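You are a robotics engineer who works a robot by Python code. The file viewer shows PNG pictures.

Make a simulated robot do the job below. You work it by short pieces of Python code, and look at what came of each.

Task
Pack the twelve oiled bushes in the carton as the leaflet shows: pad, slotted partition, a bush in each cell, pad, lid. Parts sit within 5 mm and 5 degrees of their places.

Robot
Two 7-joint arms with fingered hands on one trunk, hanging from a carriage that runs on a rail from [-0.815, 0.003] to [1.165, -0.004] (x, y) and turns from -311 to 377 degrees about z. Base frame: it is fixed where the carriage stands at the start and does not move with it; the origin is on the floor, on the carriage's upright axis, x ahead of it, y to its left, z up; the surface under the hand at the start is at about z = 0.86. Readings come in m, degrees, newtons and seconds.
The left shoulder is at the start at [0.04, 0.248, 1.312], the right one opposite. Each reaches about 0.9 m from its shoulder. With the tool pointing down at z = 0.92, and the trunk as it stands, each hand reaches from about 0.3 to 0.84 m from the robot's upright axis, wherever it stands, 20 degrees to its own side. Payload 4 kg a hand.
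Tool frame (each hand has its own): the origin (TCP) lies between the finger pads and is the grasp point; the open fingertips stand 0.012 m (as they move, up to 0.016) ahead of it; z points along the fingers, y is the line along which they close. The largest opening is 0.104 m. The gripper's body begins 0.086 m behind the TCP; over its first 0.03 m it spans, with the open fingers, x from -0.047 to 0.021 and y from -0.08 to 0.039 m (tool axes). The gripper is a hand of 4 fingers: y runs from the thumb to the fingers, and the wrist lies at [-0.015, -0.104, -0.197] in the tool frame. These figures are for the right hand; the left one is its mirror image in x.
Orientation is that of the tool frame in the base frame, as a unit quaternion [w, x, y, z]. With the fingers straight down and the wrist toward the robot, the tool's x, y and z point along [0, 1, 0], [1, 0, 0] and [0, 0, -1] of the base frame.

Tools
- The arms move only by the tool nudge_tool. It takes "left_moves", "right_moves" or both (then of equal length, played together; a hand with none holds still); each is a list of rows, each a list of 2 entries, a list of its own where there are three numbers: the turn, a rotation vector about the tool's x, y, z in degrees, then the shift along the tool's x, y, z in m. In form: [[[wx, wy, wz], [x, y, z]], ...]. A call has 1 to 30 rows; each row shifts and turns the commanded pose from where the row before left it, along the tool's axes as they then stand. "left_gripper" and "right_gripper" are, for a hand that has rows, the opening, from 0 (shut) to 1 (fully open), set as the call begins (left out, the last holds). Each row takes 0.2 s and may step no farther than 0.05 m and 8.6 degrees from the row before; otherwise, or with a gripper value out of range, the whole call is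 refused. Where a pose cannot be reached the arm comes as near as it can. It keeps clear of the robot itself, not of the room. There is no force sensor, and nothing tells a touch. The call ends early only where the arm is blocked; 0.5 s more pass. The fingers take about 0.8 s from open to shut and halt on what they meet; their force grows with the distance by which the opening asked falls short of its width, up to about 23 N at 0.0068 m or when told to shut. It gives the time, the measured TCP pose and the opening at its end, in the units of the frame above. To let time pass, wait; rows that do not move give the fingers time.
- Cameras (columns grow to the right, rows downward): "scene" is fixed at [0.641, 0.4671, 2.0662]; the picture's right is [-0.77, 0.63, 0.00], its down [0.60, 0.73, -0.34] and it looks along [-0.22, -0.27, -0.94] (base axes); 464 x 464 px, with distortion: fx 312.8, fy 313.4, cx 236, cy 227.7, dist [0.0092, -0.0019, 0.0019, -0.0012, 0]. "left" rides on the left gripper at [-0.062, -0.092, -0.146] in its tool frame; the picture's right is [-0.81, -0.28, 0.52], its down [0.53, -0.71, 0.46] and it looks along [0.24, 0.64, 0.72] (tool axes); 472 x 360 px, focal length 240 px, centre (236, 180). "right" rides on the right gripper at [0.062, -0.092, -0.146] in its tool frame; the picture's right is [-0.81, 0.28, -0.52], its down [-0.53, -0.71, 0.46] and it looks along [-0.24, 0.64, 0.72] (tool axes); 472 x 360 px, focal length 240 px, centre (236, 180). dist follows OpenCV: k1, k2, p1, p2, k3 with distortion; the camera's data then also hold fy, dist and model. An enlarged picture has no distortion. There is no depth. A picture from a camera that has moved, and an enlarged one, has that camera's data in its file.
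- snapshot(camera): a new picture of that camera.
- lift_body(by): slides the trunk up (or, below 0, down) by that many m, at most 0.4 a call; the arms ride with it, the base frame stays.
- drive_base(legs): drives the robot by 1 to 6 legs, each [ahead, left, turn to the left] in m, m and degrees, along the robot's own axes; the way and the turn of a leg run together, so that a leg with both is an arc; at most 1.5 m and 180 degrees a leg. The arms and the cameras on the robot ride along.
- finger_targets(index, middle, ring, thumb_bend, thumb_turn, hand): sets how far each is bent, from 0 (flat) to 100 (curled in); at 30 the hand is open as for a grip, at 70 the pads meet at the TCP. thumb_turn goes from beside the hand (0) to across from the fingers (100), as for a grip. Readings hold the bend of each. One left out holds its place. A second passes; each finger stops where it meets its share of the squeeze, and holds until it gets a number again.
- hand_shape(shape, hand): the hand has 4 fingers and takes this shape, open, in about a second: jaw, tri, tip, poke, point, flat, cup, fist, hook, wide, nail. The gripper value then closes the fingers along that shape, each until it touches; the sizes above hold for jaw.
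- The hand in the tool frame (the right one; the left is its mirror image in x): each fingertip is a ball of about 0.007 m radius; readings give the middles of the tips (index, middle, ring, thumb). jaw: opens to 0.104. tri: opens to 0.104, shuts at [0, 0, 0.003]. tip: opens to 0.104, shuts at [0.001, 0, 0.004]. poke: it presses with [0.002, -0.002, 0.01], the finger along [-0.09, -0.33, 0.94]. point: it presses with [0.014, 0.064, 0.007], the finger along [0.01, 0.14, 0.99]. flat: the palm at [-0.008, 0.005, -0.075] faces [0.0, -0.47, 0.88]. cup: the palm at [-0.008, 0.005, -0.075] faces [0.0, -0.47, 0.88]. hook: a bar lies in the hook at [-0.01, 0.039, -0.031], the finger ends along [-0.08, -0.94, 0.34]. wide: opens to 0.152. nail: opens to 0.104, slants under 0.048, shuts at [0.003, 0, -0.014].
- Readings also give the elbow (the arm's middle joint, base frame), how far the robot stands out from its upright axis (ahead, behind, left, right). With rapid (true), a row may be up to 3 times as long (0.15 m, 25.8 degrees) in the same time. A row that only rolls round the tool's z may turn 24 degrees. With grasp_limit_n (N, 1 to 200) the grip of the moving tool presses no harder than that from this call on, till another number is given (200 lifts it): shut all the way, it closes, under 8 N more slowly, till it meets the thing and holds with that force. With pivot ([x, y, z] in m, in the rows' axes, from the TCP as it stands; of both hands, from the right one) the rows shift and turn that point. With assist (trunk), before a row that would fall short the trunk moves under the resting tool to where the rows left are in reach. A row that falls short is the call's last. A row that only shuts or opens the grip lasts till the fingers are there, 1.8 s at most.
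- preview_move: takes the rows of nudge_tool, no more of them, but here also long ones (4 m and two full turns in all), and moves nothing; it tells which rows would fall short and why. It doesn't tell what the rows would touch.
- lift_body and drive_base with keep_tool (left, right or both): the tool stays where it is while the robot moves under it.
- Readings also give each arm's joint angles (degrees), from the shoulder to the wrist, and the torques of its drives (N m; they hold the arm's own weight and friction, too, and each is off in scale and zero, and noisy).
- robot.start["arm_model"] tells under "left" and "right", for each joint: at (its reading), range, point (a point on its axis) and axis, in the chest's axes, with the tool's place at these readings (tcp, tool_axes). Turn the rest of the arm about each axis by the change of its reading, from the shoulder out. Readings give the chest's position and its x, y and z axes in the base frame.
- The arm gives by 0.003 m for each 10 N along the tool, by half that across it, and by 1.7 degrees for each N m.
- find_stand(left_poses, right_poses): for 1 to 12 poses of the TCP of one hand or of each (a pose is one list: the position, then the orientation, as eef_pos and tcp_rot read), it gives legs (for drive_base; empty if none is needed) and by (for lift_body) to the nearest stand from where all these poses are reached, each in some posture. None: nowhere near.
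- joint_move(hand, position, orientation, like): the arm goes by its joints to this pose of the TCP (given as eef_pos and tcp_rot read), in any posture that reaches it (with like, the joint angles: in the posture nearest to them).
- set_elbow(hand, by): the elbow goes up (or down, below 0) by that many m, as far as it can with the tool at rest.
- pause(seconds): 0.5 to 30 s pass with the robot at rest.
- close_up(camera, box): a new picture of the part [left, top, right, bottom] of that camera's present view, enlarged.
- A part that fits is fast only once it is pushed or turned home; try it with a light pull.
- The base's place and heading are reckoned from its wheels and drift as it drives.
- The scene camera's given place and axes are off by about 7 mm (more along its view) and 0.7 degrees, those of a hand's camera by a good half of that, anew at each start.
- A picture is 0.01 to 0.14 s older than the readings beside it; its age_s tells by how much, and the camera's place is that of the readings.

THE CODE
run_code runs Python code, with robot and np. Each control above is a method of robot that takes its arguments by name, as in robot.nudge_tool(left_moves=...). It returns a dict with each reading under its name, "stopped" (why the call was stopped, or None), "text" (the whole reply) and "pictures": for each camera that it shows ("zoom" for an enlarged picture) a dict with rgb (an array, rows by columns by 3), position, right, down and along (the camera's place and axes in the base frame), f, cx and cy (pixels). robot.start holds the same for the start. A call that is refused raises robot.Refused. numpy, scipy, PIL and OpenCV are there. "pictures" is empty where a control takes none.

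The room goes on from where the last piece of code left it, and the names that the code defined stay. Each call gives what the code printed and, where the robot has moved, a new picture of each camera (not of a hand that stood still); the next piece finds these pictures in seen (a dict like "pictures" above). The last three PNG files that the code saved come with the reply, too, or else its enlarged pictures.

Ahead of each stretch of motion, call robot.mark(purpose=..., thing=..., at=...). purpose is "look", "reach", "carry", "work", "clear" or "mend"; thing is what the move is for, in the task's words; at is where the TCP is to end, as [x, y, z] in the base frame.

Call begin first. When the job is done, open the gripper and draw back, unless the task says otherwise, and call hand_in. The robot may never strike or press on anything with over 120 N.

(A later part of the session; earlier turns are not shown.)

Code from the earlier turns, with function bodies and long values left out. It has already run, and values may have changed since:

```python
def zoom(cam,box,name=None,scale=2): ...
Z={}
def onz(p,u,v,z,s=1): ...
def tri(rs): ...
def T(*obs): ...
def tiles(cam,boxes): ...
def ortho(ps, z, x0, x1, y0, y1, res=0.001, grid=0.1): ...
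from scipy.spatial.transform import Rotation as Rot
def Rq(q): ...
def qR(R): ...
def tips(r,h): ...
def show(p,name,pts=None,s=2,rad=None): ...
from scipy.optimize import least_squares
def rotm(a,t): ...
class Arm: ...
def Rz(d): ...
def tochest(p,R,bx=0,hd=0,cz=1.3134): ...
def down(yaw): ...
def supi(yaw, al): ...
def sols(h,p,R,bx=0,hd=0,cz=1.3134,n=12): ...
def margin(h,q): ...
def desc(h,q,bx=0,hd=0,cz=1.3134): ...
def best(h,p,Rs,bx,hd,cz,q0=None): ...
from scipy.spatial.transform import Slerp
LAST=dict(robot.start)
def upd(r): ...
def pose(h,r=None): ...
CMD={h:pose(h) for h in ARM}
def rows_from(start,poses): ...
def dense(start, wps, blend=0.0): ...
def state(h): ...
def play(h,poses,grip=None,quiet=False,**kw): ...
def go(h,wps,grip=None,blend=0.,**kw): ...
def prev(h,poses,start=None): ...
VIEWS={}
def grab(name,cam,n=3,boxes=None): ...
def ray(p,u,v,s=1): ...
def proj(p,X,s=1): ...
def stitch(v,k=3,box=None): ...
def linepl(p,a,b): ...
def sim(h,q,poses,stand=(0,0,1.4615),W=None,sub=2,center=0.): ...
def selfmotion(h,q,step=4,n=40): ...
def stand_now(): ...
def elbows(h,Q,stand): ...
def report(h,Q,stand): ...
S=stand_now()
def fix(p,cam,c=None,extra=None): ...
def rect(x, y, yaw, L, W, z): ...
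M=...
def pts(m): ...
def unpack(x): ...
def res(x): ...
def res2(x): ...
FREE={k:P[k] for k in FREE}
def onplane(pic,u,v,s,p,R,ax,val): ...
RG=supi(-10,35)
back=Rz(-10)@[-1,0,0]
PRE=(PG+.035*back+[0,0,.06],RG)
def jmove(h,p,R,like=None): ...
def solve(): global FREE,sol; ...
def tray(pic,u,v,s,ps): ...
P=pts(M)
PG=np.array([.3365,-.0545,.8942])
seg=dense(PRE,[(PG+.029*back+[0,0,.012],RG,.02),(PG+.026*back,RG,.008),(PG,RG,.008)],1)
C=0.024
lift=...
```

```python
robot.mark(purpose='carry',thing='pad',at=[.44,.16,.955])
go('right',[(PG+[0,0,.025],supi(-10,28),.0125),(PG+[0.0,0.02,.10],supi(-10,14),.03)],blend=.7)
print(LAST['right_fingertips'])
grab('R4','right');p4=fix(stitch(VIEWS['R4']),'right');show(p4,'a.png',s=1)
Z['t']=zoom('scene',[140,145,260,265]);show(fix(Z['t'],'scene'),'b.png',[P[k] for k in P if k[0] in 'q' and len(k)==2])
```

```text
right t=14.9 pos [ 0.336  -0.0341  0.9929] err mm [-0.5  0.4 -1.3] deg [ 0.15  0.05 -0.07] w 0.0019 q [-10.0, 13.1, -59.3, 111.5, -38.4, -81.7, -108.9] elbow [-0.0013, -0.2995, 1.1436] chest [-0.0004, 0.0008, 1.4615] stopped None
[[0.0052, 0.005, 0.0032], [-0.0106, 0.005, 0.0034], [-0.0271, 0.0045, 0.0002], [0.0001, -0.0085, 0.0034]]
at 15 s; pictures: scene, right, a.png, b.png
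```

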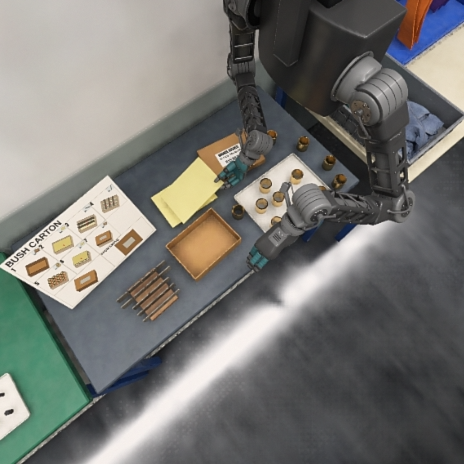

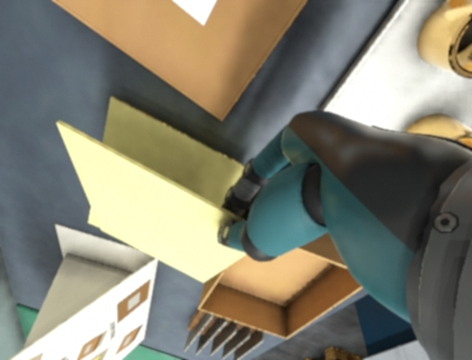

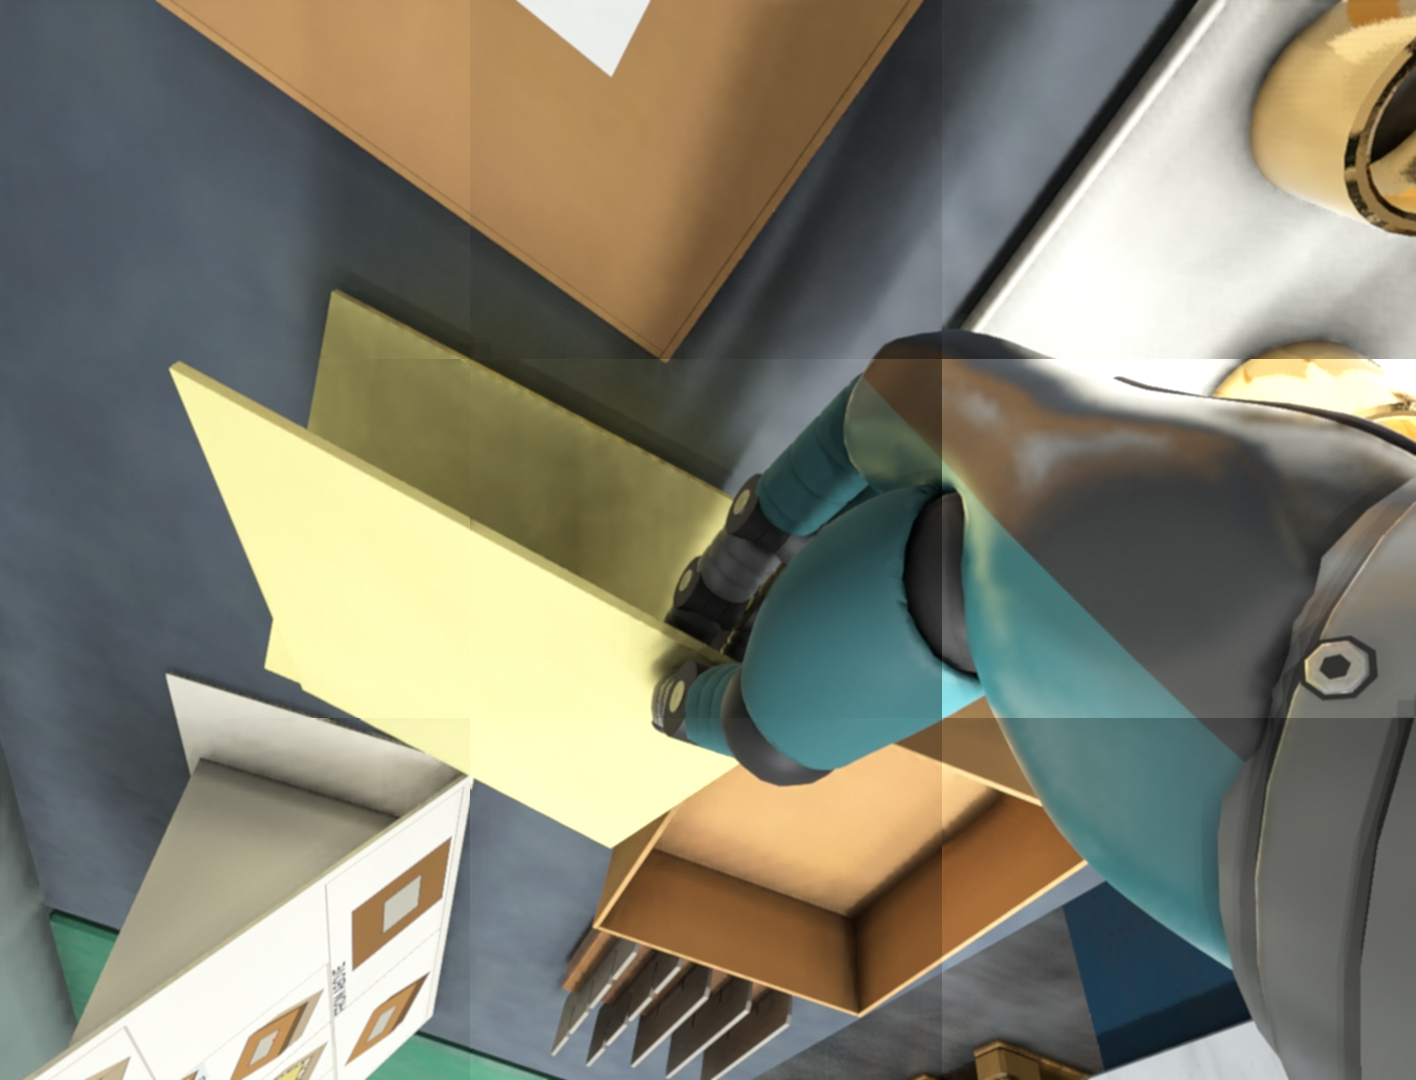

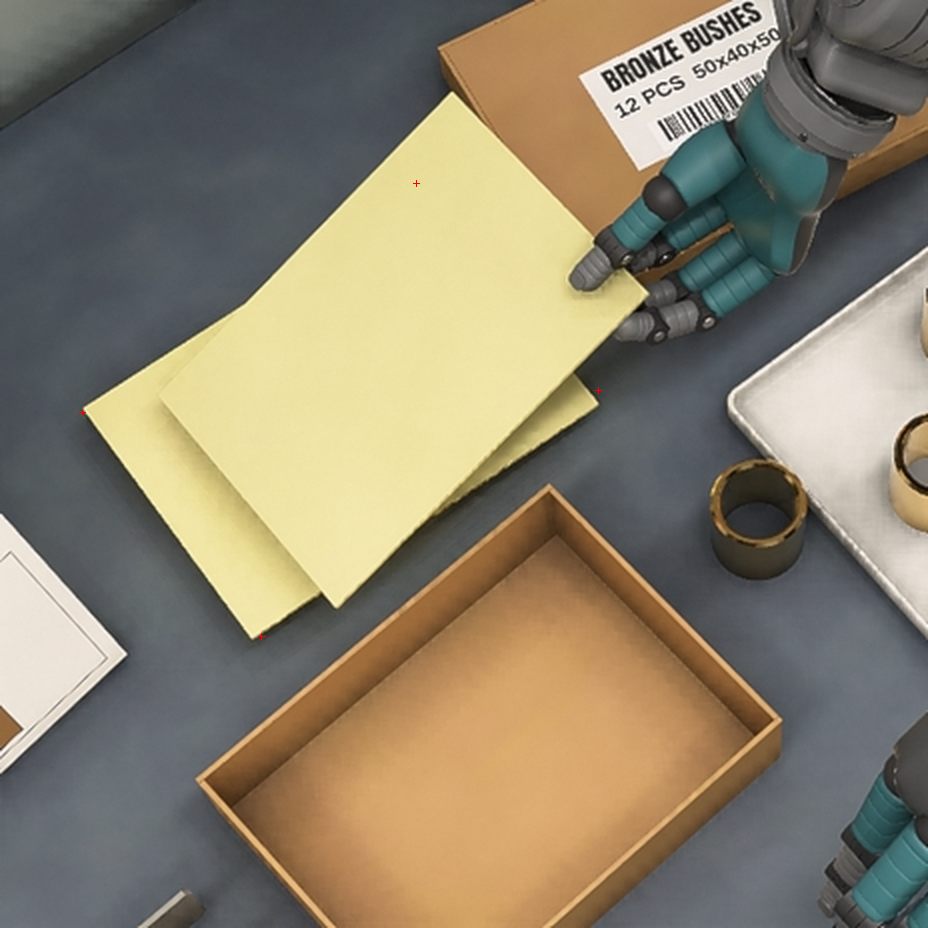

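```python
def fitpose(obs,p0,R0):
    # obs: (picture,scale,point in the part's frame,u,v)
    def f(x):
        R=Rot.from_rotvec(x[3:]).as_matrix()@R0
        return np.concatenate([proj(pc,x[:3]+R@np.array(X),s)[0]-[u,v] for pc,s,X,u,v in obs])
    so=least_squares(f,np.r_[p0,0,0,0],loss='soft_l1',f_scale=2,x_scale='jac')
    print('res',np.round(so.fun,1));return so.x[:3],Rot.from_rotvec(so.x[3:]).as_matrix()@R0
PC=dict(zip('ABCD',rect(0,0,0,M['pL'],M['pW'],0)))
ps=fix(Z['t'],'scene')
pp,Rp=fitpose([(ps,2,PC['B'],451,92),(ps,2,PC['C'],648,290),(ps,2,PC['D'],336,606),(ps,2,PC['A'],159,398),(p4,1,PC['B'],169,368),(p4,1,PC['A'],302,690),(p4,1,PC['D'],611,848)],[.43,-.1,.95],np.eye(3))
print(pp,Rot.from_matrix(Rp).as_euler('ZYX',degrees=True));print({k:pp+Rp@v for k,v in PC.items()})
o,d=ray(p4,178,361);n=Rp[:,0];X=o+d*((pp+Rp@PC['B']-o)@n)/(d@n);print('thick',Rp.T@(X-pp))
print('tips in pad',(tips(LAST,'right')-pp)@Rp)
p,R=pose('right');print('in hand',R.T@Rp)
qq,Rq_=fitpose([(ps,2,PC['A'],83,409),(ps,2,PC['D'],253,639),(ps,2,PC['C'],598,402),(p4,1,PC['B'],331,293),(p4,1,PC['A'],264,667)],[.45,-.11,.889],np.eye(3));print(qq,Rot.from_matrix(Rq_).as_euler('ZYX',degrees=True))
```

```text
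res [ 0.2 -0.8  0.   1.5 -0.4  2.1 -2.5 -2.2 -0.6 -0.7  2.4 -0.6  1.   1.1]
[ 0.429  -0.0852  0.9585] [ 2.4048 18.7077  6.6952]
{'A': array([ 0.5337, -0.162 ,  0.9141]), 'B': array([ 0.325 , -0.1708,  0.9848]), 'C': array([ 0.3243, -0.0083,  1.0028]), 'D': array([0.533 , 0.0005, 0.9321])}
thick [-0.1103 -0.0816 -0.0025]
tips in pad [[-0.0945  0.0489 -0.0073]
 [-0.0911  0.0643 -0.008 ]
 [-0.0909  0.0811 -0.0085]
 [-0.0945  0.0547  0.0059]]
in hand [[-0.2038 -0.9781  0.0427]
 [ 0.0867 -0.0614 -0.9943]
 [ 0.9752 -0.199   0.0973]]
res [-0.3 -0.5 -1.4 -0.   1.1  0.4 -0.5 -0.5  1.7  0.4]
[ 0.4588 -0.1076  0.8914] [-2.1395  0.4928 -0.0923]
at 15 s; pictures: none, as the robot has not moved
```

```python
M['qx'],M['qy'],M['qyaw']=qq[0],qq[1],-2.14
def inhand(h,pp,Rp):
    p,R=pose(h);return R.T@(pp-p),R.T@Rp
def toolfor(ih,pp,Rp):
    R=Rp@ih[1].T;return pp-R@ih[0],R
def cart(x,y,z): return Rz(M['cyaw'])@[x,y,0]+[M['cx'],M['cy'],z]
def Ry(d): return Rot.from_euler('y',d,degrees=True).as_matrix()
def Rx(d): return Rot.from_euler('x',d,degrees=True).as_matrix()
IH=inhand('right',pp,Rp)
Lin=M['cL']-.006;Win=M['cW']-.006
def padpose(gap,z,th):  # far top edge 'gap' from the far wall, at height z
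    R=Rz(M['cyaw'])@Ry(th);return cart(Lin/2-gap,0,z)-R@[M['pL']/2,0,0],R
T1=toolfor(IH,*padpose(.012,.945,18));T2=toolfor(IH,*padpose(.010,.928,24));T3=toolfor(IH,*padpose(.006,.868,29))
for T_ in (T1,T2,T3):print(T_[0],T_[1][:,2],T_[1][:,0])
p,R=CMD['right']
mid=(np.array([.345,-.01,1.025]),Slerp([0,1],Rot.from_matrix([R,T1[1]]))(.4).as_matrix())
d=dense(CMD['right'],[mid+(.025,),T1+(.035,),T2+(.015,)],1.5)
Q=sim('right',LAST['right_joint angles'],d+dense(T2,[T3+(.012,)]),S,center=C);print(report('right',Q,S))
print('lowest',[round(min((p_+R_@(IH[0]+IH[1]@v))[2] for v in PC.values()),3) for p_,R_ in d])
prev('right',d+[T3])
```

```text
[0.4159 0.1521 1.0063] [ 0.9687 -0.1345 -0.2088] [-0.1148 -0.988   0.1036]
[0.4254 0.1527 1.0097] [ 0.9417 -0.1363 -0.3078] [-0.103  -0.9872  0.1219]
[0.4372 0.1535 0.9659] [ 0.9114 -0.1383 -0.3877] [-0.0918 -0.9864  0.1361]
min elbow y -0.294 z 1.136, min margin 2 at 12 [  18  -21  -63   60  -24  -83 -110]; end [  18  -21  -63   60  -24  -83 -110] elbow [ 0.14 -0.11  1.19]
lowest [np.float64(0.924), np.float64(0.943), np.float64(0.952), np.float64(0.951), np.float64(0.949), np.float64(0.948), np.float64(0.945), np.float64(0.935), np.float64(0.928)]
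every row is in reach
right fingertips at the last pose, as now bent (base frame): [[0.437, 0.147, 0.961], [0.439, 0.163, 0.959], [0.438, 0.18, 0.957], [0.443, 0.154, 0.972]]
at 15 s; pictures: scene
```

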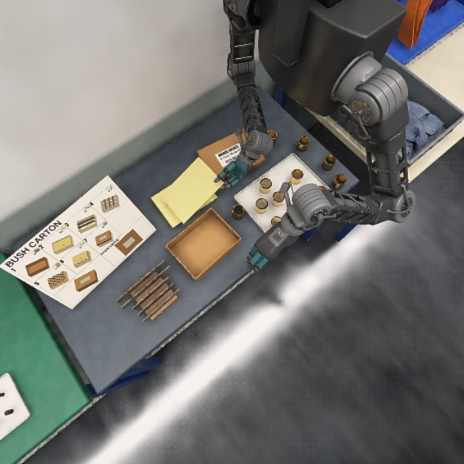

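```python
robot.mark(purpose='carry',thing='pad',at=T3[0].tolist())
go('right',[mid+(.02,),T1+(.028,),toolfor(IH,*padpose(.010,.933,24))+(.012,)],blend=1.5)
def predict(h,ih,V): p,R=pose(h);return np.array([p+R@(ih[0]+ih[1]@v) for v in V])
P=pts(M);cpts=[P['ci'+k] for k in 'ABCD']
allp=np.vstack([predict('right',IH,PC.values()),cpts])
grab('R5','right');p5=fix(stitch(VIEWS['R5']),'right');show(p5,'a.png',allp,s=1)
ps=fix(zoom('scene',[160,190,255,285]),'scene');show(ps,'b.png',allp)
pl=fix(zoom('left',[300,85,472,280]),'left');show(pl,'c.png',allp)
```

```text
right t=18.4 pos [0.424  0.1536 1.0136] err mm [-1.4  0.9 -1.1] deg [-0.04  0.11  0.03] w 0.0019 q [35.4, -13.5, -86.4, 71.1, -0.4, -93.8, -92.6] elbow [0.2213, -0.142, 1.2105] chest [-0.0004, 0.001, 1.4619] stopped None
at 18 s; pictures: scene, right, a.png, b.png, c.png
```

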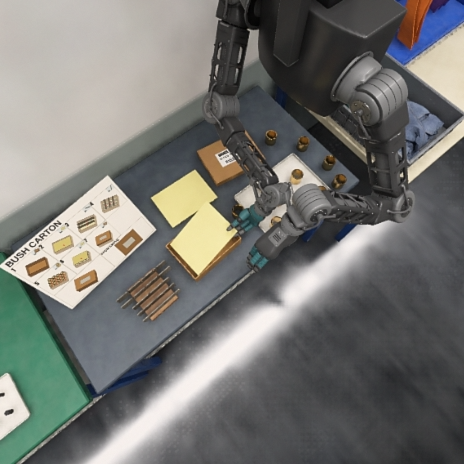

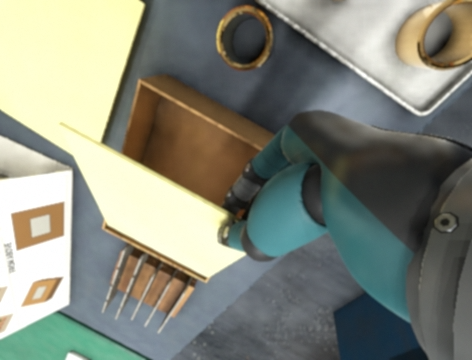

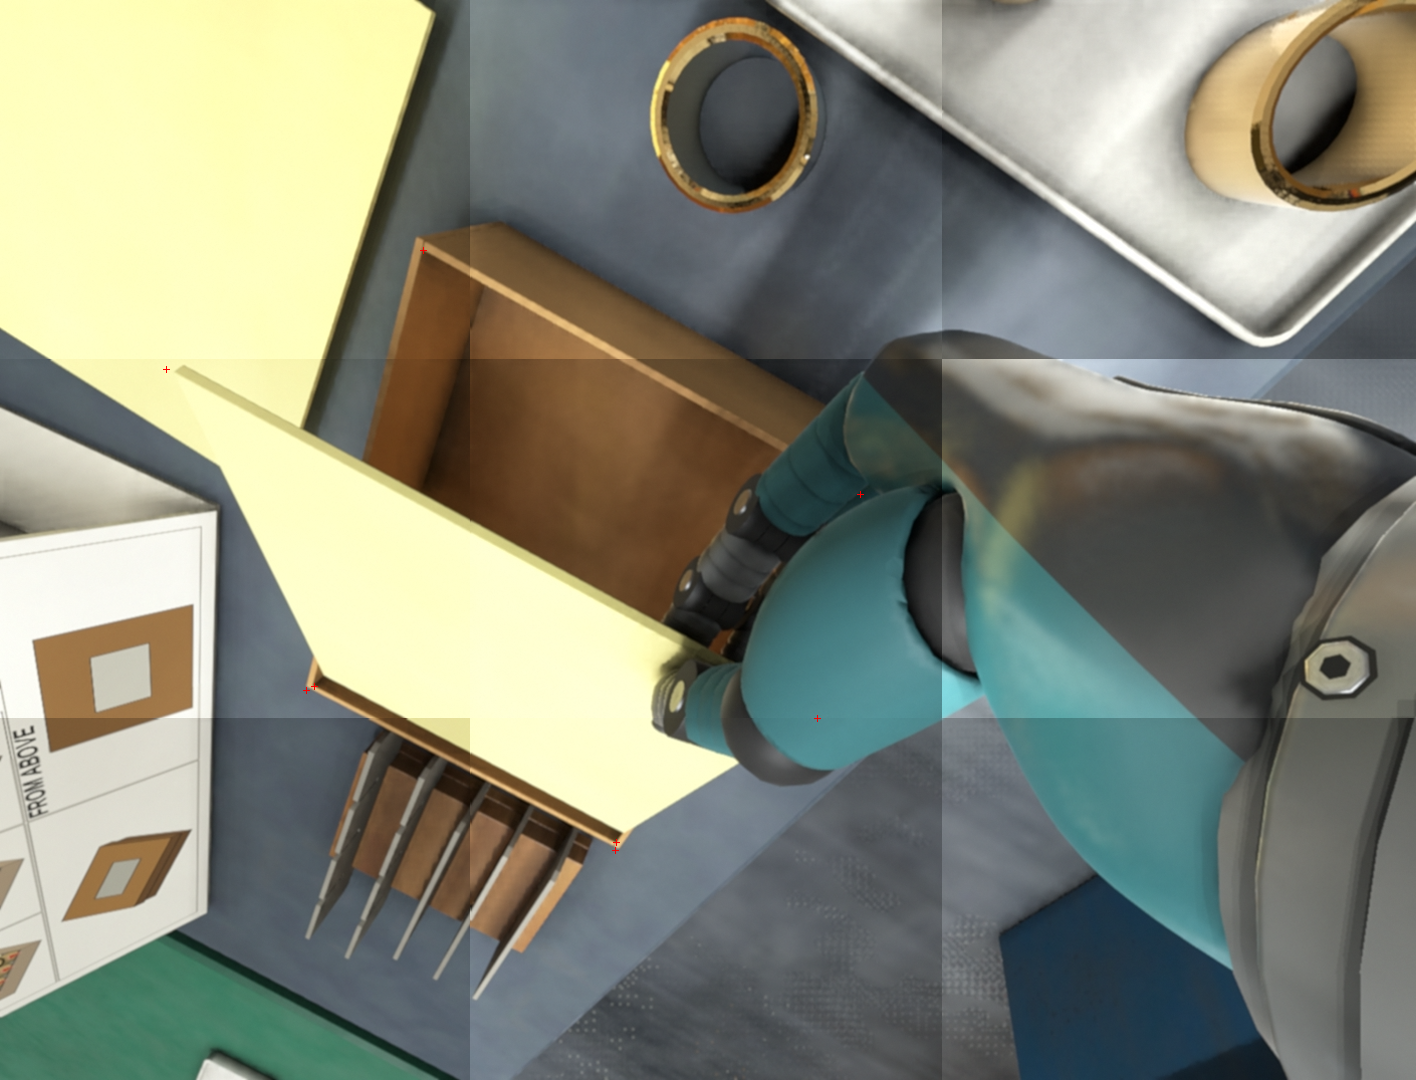

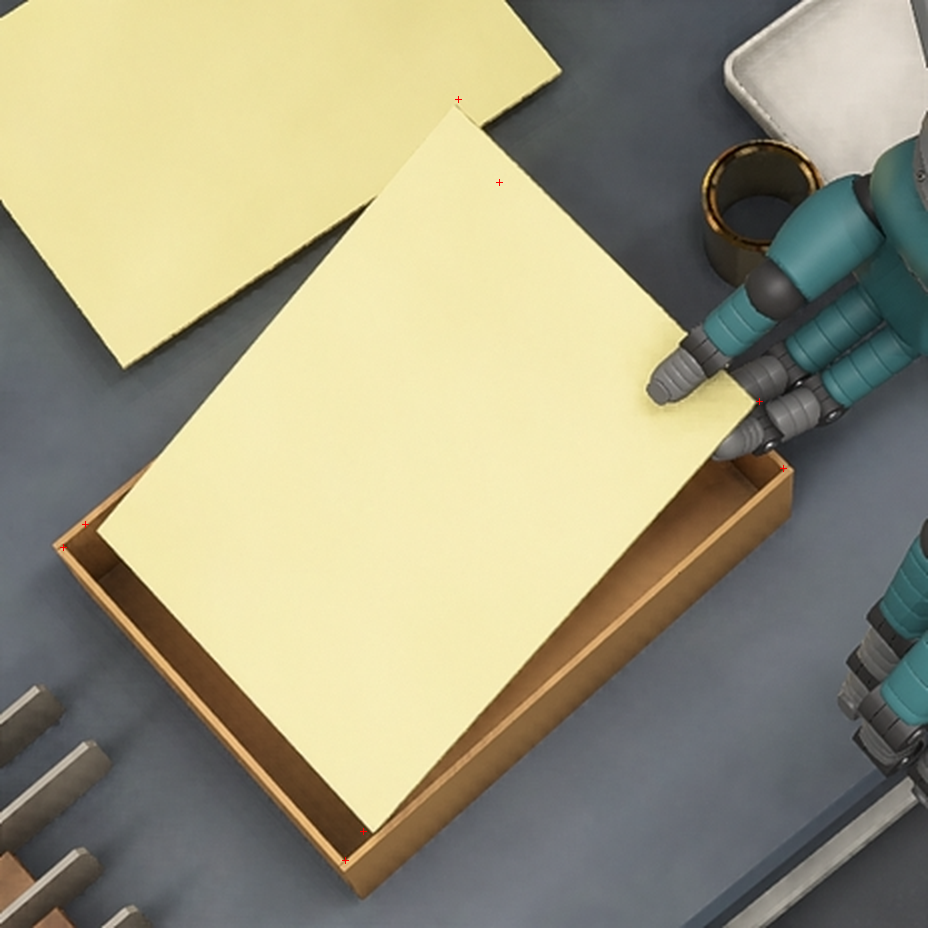

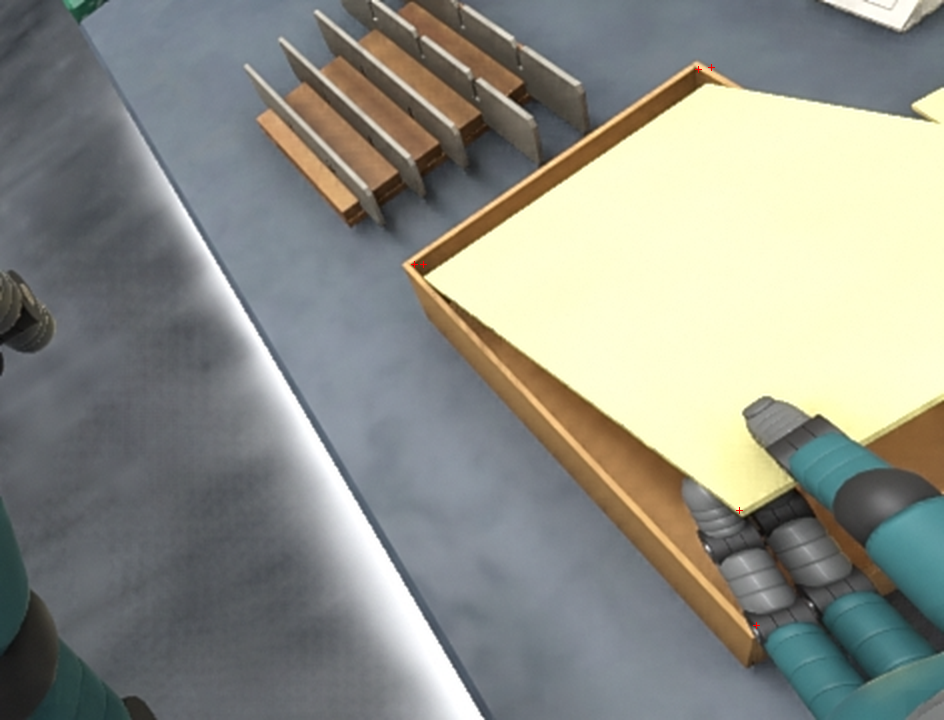

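```python
p,R=pose('right')
pp,Rp=fitpose([(ps,2,PC['B'],455,104),(ps,2,PC['C'],757,404),(ps,2,PC['D'],373,831),(ps,2,PC['A'],97,531),(p5,1,PC['B'],174,372),(pl,2,PC['A'],707,84),(pl,2,PC['D'],426,276),(pl,2,PC['C'],744,511)],p+R@IH[0],R@IH[1])
def incart(X): return (np.atleast_2d(X)-[M['cx'],M['cy'],0])@Rz(M['cyaw'])
print(Rot.from_matrix(Rp).as_euler('ZYX',degrees=True));print(incart([pp+Rp@v for v in PC.values()]),Lin/2,Win/2)
print('tips in pad',(tips(LAST,'right')-pp)@Rp)
IH=inhand('right',pp,Rp);print(IH)
```

```text
res [-0.5 -0.2  0.4 -2.6  1.1  2.6 -1.4  0.8 -0.1 -1.3  1.9 -1.1  0.2  1.1 -4.3 -0.2]
[ 4.5776 25.8917  0.4352]
[[ 0.1001 -0.0787  0.9228]
 [-0.0983 -0.0813  1.0191]
 [-0.0999  0.0822  1.0202]
 [ 0.0985  0.0848  0.9239]] 0.11284263131508018 0.08371230217781211
tips in pad [[-0.0954  0.0492 -0.0055]
 [-0.0918  0.0646 -0.0061]
 [-0.0914  0.0814 -0.0066]
 [-0.0957  0.0551  0.0077]]
(array([0.0328, 0.0139, 0.1067]), array([[-0.2161, -0.9756,  0.039 ],
       [ 0.1168, -0.0654, -0.991 ],
       [ 0.9694, -0.2096,  0.1281]]))
at 18 s; pictures: none, as the robot has not moved
```

```python
def rel(h,T):
    # commanded pose that brings the measured pose to T
    p,R=pose(h);pc,Rc=CMD[h];return T[0]+(pc-p),T[1]@R.T@Rc
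T2=toolfor(IH,*padpose(.011,.925,26));T3=toolfor(IH,*padpose(.008,.869,28))
go('right',[T2+(.004,),T3+(.012,)],blend=.5)
allp=np.vstack([predict('right',IH,PC.values()),cpts])
ps=fix(zoom('scene',[160,190,255,285]),'scene');show(ps,'b.png',allp)
pl=fix(zoom('left',[300,85,472,280]),'left');show(pl,'c.png',allp)
```

```text
right t=20.4 pos [0.4339 0.1543 0.9663] err mm [0.4 0.7 0.6] deg [-0.09  0.07 -0.22] w 0.0014 q [39.4, -16.7, -93.4, 59.6, 8.7, -86.0, -87.7] elbow [0.2314, -0.1267, 1.2278] chest [-0.0003, 0.0009, 1.4618] stopped None
at 20 s; pictures: scene, right, b.png, c.png
```

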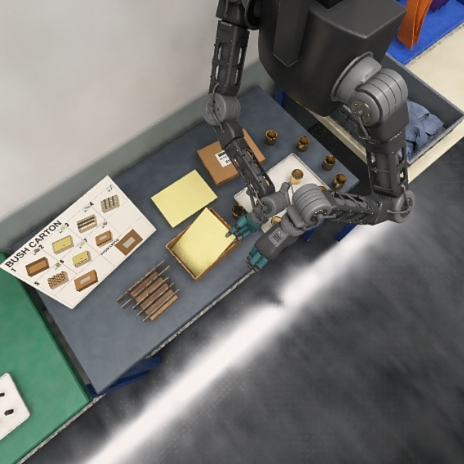

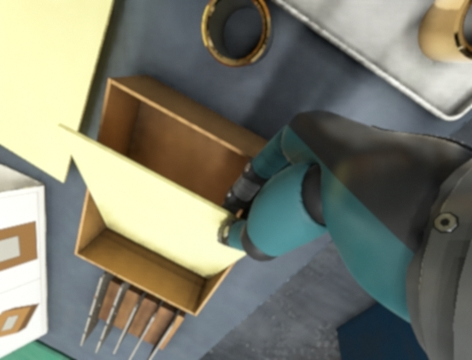

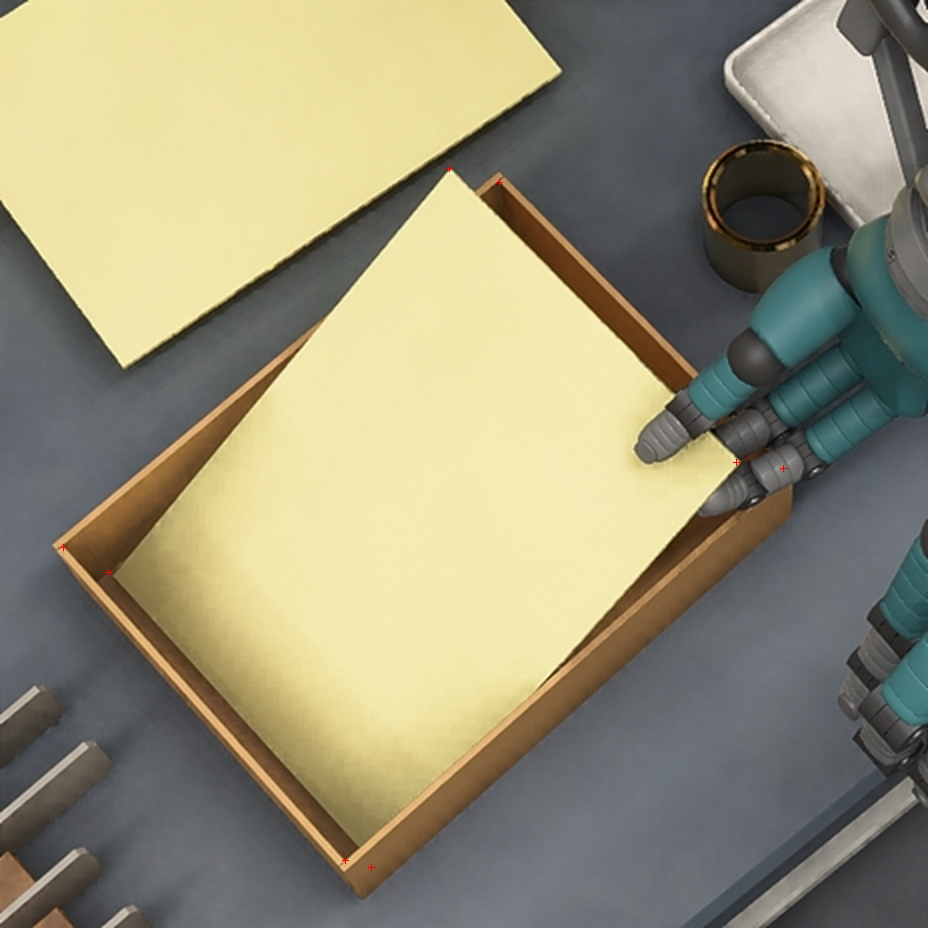

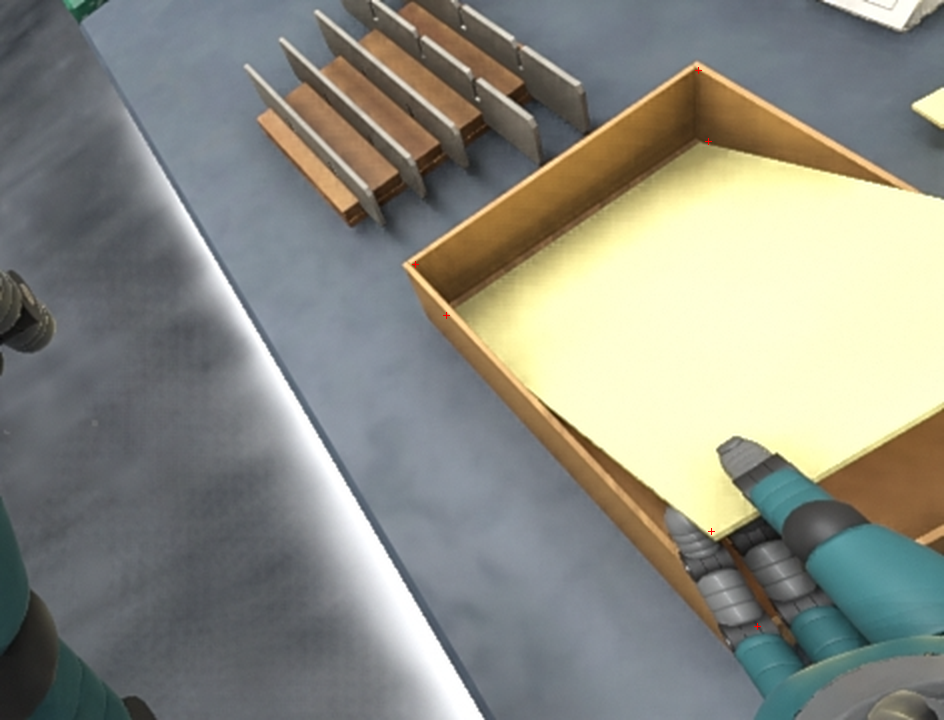

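```python
ex_=Rz(M['cyaw'])@[1,0,0];ey_=Rz(M['cyaw'])@[0,1,0]
p,R=CMD['right']
R4=Rot.from_rotvec(ey_*12,degrees=True).as_matrix()@R;p4_=p+[0,0,-.013]+.001*ex_-.0007*ey_
print(report('right',sim('right',LAST['right_joint angles'],dense(CMD['right'],[(p4_,R4,.005),(p4_-.05*ex_+[0,0,.004],R4,.025),(p4_-.065*ex_+[0,0,.05],R4,.03)]),S,center=C),S))
go('right',[(p4_,R4,.005)])
robot.mark(purpose='clear',thing='pad',at=(p4_-.065*ex_+[0,0,.05]).tolist())
play('right',[CMD['right']]+dense(CMD['right'],[(p4_-.05*ex_+[0,0,.004],R4,.025),(p4_-.06*ex_+[0,0,.05],R4,.03)],.5),grip=0.11)
ps=fix(zoom('scene',[160,190,255,285]),'scene');show(ps,'b.png',cpts)
pl=fix(zoom('left',[300,85,472,280]),'left');show(pl,'c.png',cpts)
```

```text
min elbow y -0.146 z 1.215, min margin 5 at 2 [ 40 -18 -87  55  17 -86 -97]; end [  37  -13  -88   75   16 -100  -92] elbow [ 0.23 -0.15  1.22]
right t=21.5 pos [0.4338 0.1515 0.9525] err mm [-0.8 -1.5 -0.2] deg [-0.2  -0.13 -0.18] w 0.0013 q [42.3, -18.2, -90.8, 54.9, 21.9, -84.9, -95.0] elbow [0.2432, -0.1175, 1.2402] chest [-0.0003, 0.0009, 1.4619] stopped None
right t=23.8 pos [0.373  0.1472 1.0024] err mm [-1.7 -1.8 -0.3] deg [-0.03 -0.07  0.18] w 0.0132 q [41.2, -12.7, -91.3, 75.3, 21.1, -98.3, -89.0] elbow [0.244, -0.1501, 1.23] chest [-0.0003, 0.0009, 1.4618] stopped None
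at 24 s; pictures: scene, right, b.png, c.png
```

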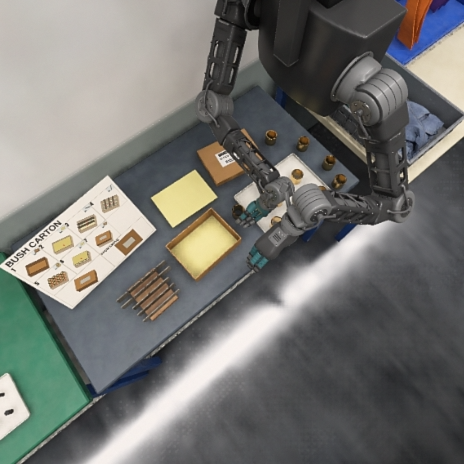

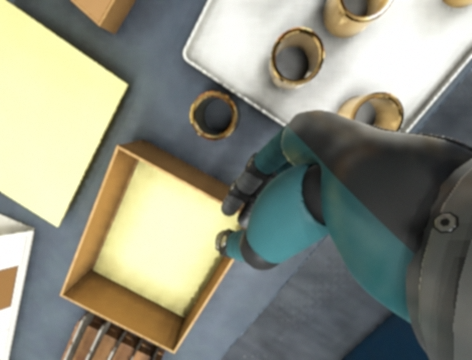

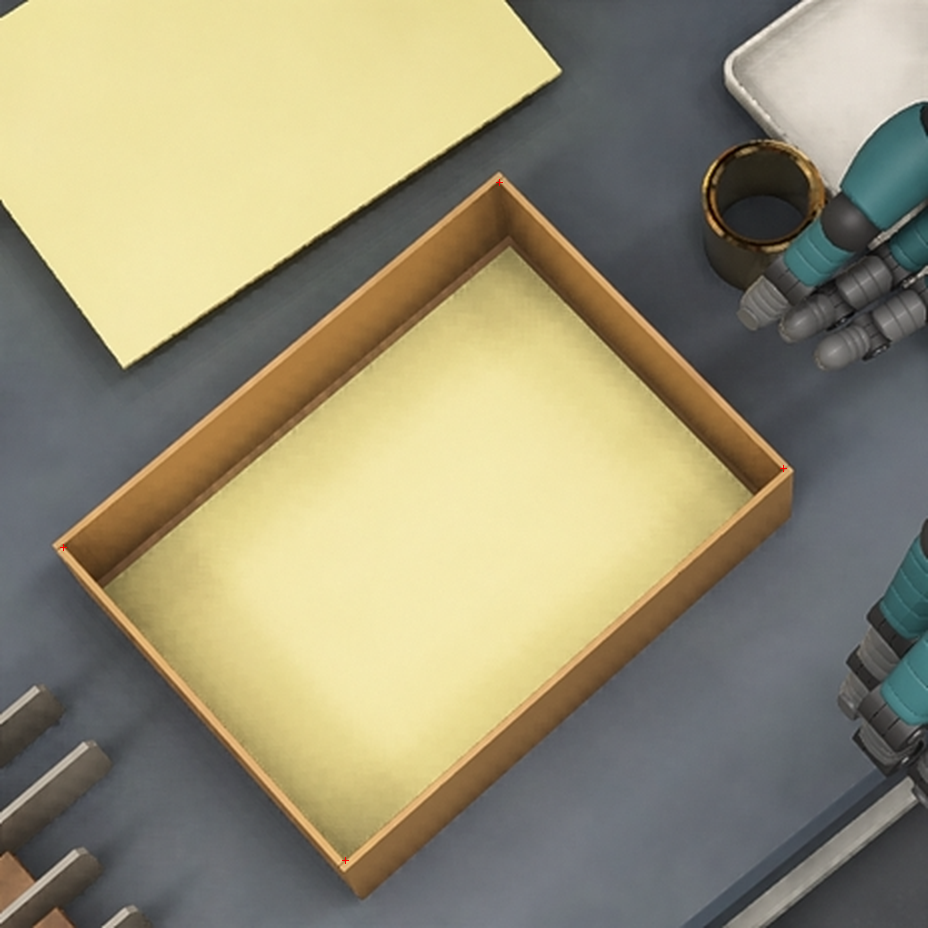

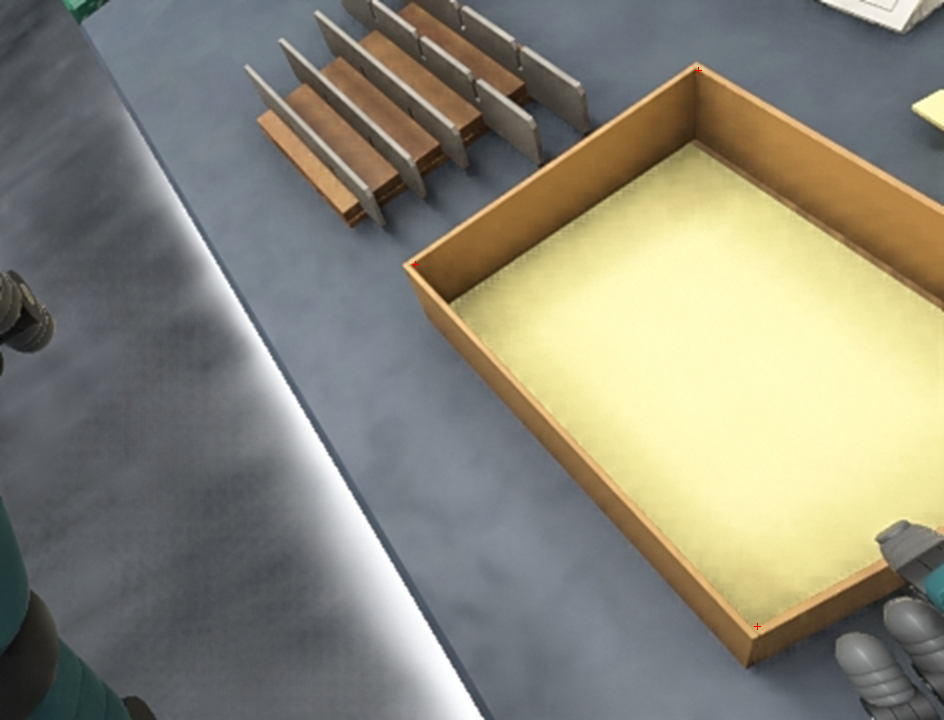

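```python
def zat(cam,X,half,name=None,pts=None,s=2,rad=None):
    full=fix(robot.snapshot(camera=cam)['pictures'][cam],cam);u,v=proj(full,X)[0];H,W=full['rgb'].shape[:2]
    hw=half;hh=half*H/W
    u=min(max(u,hw),W-hw);v=min(max(v,hh),H-hh)
    p=fix(robot.close_up(camera=cam,box=[int(u-hw),int(v-hh),int(u+hw),int(v+hh)])['pictures']['zoom'],cam)
    if name:show(p,name,pts,s,rad)
    return p
zl=zat('left',[.75,.12,.895],42,'a.png',s=3)
zs=zat('scene',[.78,.13,.895],38,'b.png',s=3)
```

```text
at 24 s; pictures: a.png, b.png
```

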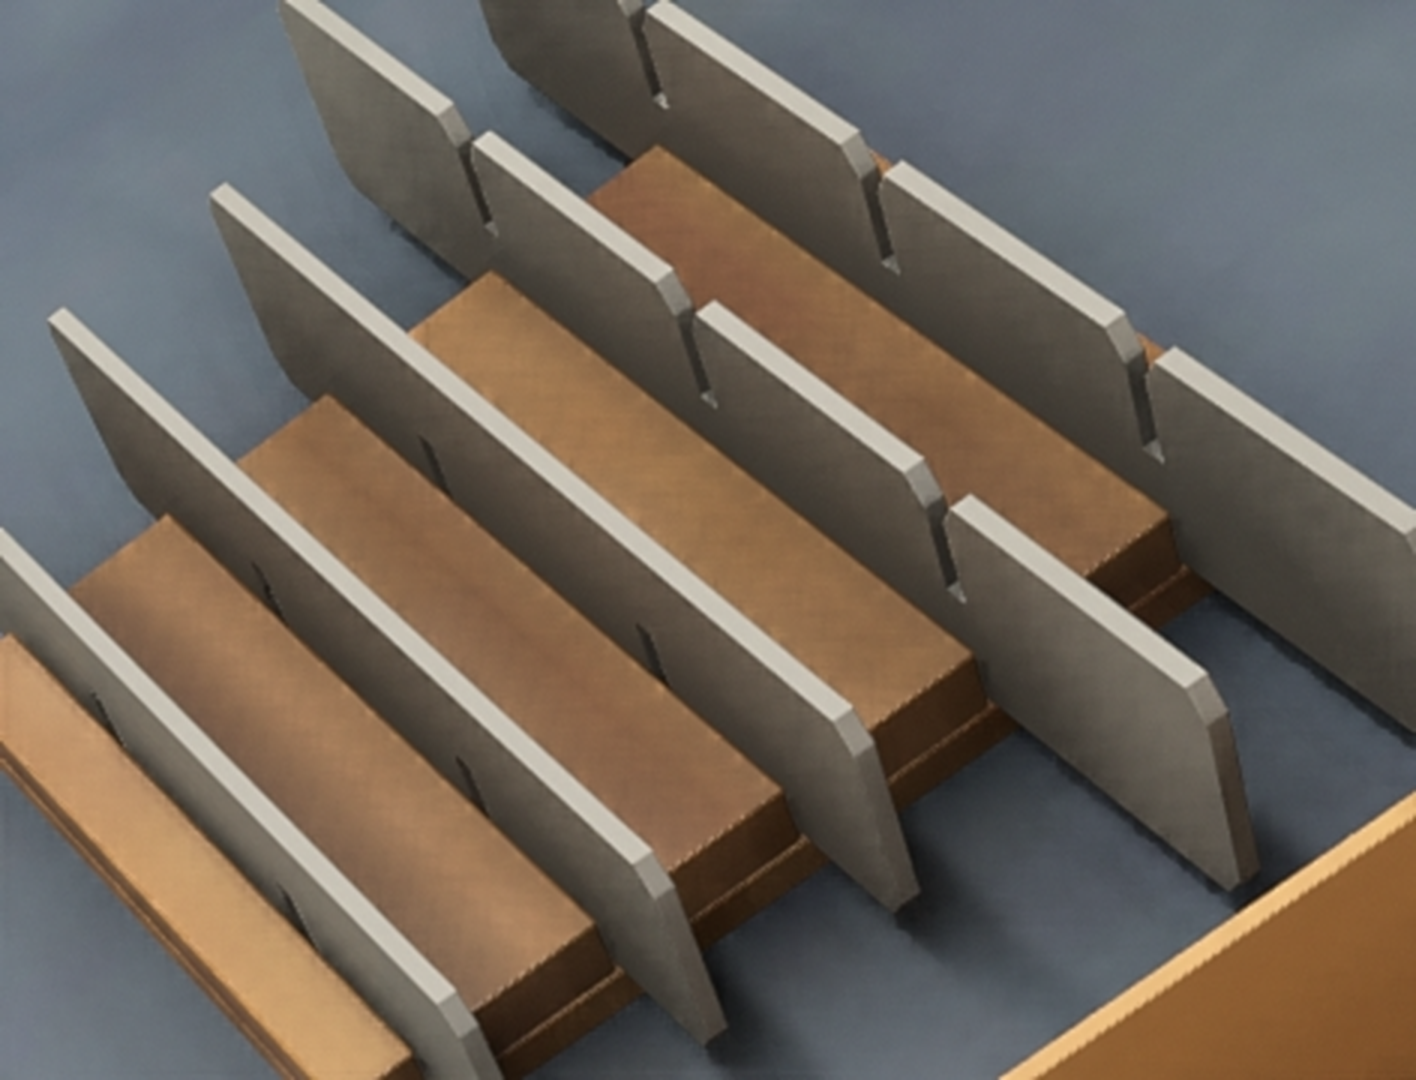

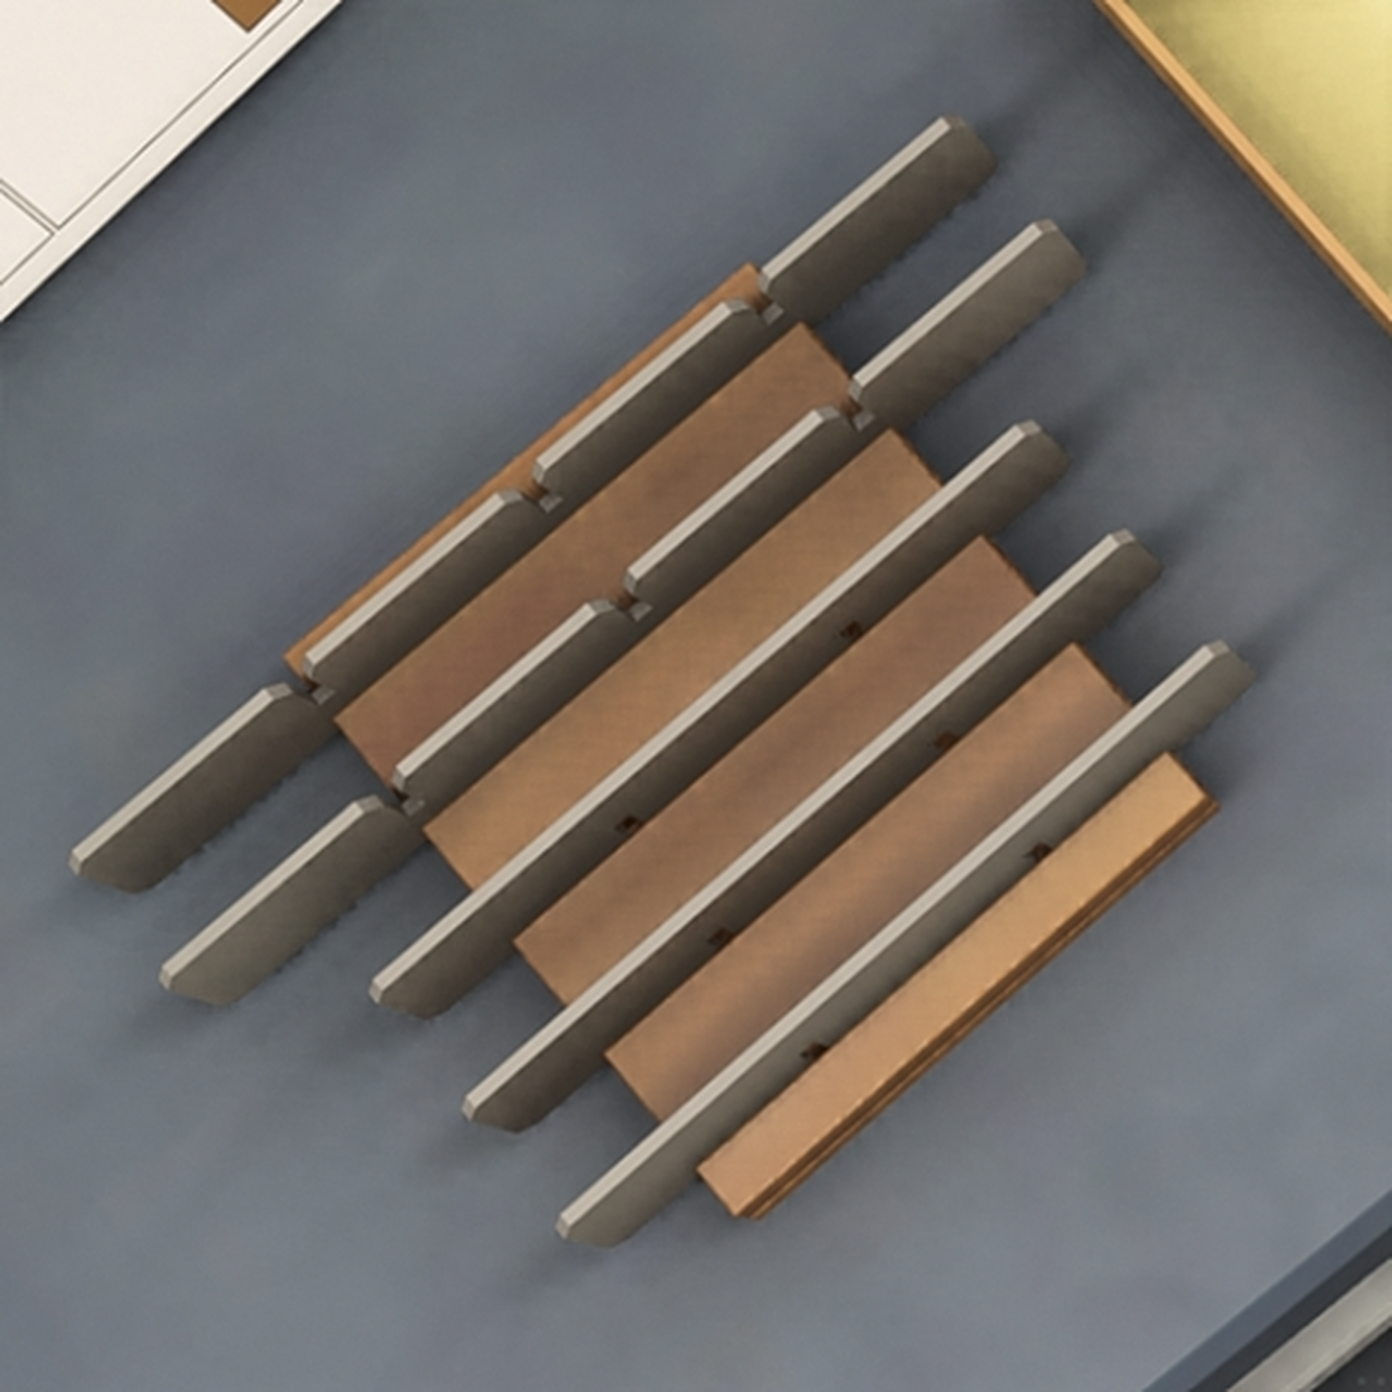

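```python
zt=FREE['s0'][2]
ends={'L1':((79,858),(943,122)),'L2':((171,972),(1036,225)),'S1':((381,985),(1018,427)),'S2':((472,1102),(1114,535)),'S3':((566,1219),(1209,648))}
STR={}
for k,(a_,b_) in ends.items():
    A_,B_=onz(zs,*a_,zt,3),onz(zs,*b_,zt,3);d_=A_-B_;STR[k]=((A_+B_)/2,np.degrees(np.arctan2(d_[1],d_[0])));print(k,STR[k],np.linalg.norm(d_))
def onstrip(pic,u,v,s,k,off=0):
    c,yaw=STR[k];return onplane(pic,u,v,s,c,Rz(yaw),1,off)
for u,v in [(356,803),(405,772),(591,605),(636,575),(818,413),(862,382),(414,805),(641,610),(865,418),(165,983),(1050,221)]:print('scene L2',(u,v),onstrip(zs,u,v,3,'L2',0.0)*1e3)
for u,v in [(627,822),(850,628)]:print('scene S1',onstrip(zs,u,v,3,'S1',0.002)*1e3)
for u,v in [(434,113),(453,149),(469,149),(474,146),(656,283),(677,318),(695,319),(700,316),(707,405),(699,397),(905,474),(927,508),(945,509),(951,511),(958,603),(948,591),(1186,689),(1207,724),(1236,889),(1188,866)]:print('left L2',(u,v),onstrip(zl,u,v,3,'L2',0.002)*1e3)
for u,v in [(833,722),(853,757),(897,910),(640,624),(421,434),(212,194)]:print('left S1',(u,v),onstrip(zl,u,v,3,'S1',0.002)*1e3)
print('thick',onz(zl,1186,689,zt,3)-onz(zl,1205,673,zt,3),onz(zl,905,474,zt,3)-onz(zl,924,457,zt,3))
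print('rack top',tri([ray(zl,1170,517,3),ray(zs,801,323,3)]),tri([ray(zl,975,653,3),ray(zs,891,429,3)]))
```

```text
L1 (array([0.7834, 0.0711, 0.9095]), np.float64(3.8931157290894554)) 0.21622854622295856
L2 (array([0.7811, 0.101 , 0.9095]), np.float64(3.9692271355779325)) 0.21633391782313077
S1 (array([0.7793, 0.1308, 0.9095]), np.float64(4.059345509685579)) 0.15925151221541117
S2 (array([0.7773, 0.1607, 0.9095]), np.float64(3.95596895686468)) 0.15999728590387896
S3 (array([0.7755, 0.1907, 0.9095]), np.float64(3.7647705215900196)) 0.15953978464363108
scene L2 (356, 803) [61.7565  0.      4.5163]
scene L2 (405, 772) [51.9145  0.     -1.0231]
scene L2 (591, 605) [4.8048 0.     2.1291]
scene L2 (636, 575) [-4.9654  0.     -2.2766]
scene L2 (818, 413) [-51.8464   0.       0.1313]
scene L2 (862, 382) [-62.0891   0.      -3.4009]
scene L2 (414, 805) [ 57.3677   0.     -21.4241]
scene L2 (641, 610) [  0.4205   0.     -22.211 ]
scene L2 (865, 418) [-57.1017   0.     -23.2272]
scene L2 (165, 983) [110.7937   0.      -2.8331]
scene L2 (1050, 221) [-110.7804    0.       -4.1271]
scene S1 [ 28.0935   2.     -21.3349]
scene S1 [-28.416    2.     -22.4176]
left L2 (434, 113) [69.3262  2.     -2.2722]
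left L2 (453, 149) [67.145  2.    -8.526]
left L2 (469, 149) [60.8976  2.     -5.0108]
left L2 (474, 146) [58.549   2.     -3.0725]
left L2 (656, 283) [10.768   2.     -2.9398]
left L2 (677, 318) [ 7.6723  2.     -8.1209]
left L2 (695, 319) [ 1.8687  2.     -4.692 ]
left L2 (700, 316) [-0.067   2.     -2.8776]
left L2 (707, 405) [  7.3197   2.     -26.0307]
left L2 (699, 397) [  9.1326   2.     -25.5205]
left L2 (905, 474) [-46.8757   2.      -3.6794]
left L2 (927, 508) [-50.2841   2.      -8.0784]
left L2 (945, 509) [-55.1264   2.      -4.8722]
left L2 (951, 511) [-56.5947   2.      -4.2347]
left L2 (958, 603) [-51.4372   2.     -26.7304]
left L2 (948, 591) [-49.572    2.     -25.5958]
left L2 (1186, 689) [-103.6489    2.       -4.2785]
left L2 (1207, 724) [-106.6396    2.       -8.7987]
left L2 (1236, 889) [-104.8266    2.      -44.6821]
left L2 (1188, 866) [-94.3694   2.     -48.8065]
left S1 (833, 722) [-73.1642   2.      -6.0238]
left S1 (853, 757) [-75.7316   2.     -11.2889]
left S1 (897, 910) [-73.9686   2.     -46.6297]
left S1 (640, 624) [-20.6941   2.     -25.6665]
left S1 (421, 434) [ 37.05     2.     -24.4532]
left S1 (212, 194) [86.5151  2.     -2.5195]
thick [-0.0005  0.0029  0.    ] [-0.0007  0.0032  0.    ]
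rack top (array([0.7235, 0.0715, 0.881 ]), [0.0008, 0.0008]) (array([0.7216, 0.1015, 0.8814]), [0.0006, 0.0006])
at 24 s; pictures: none, as the robot has not moved
```

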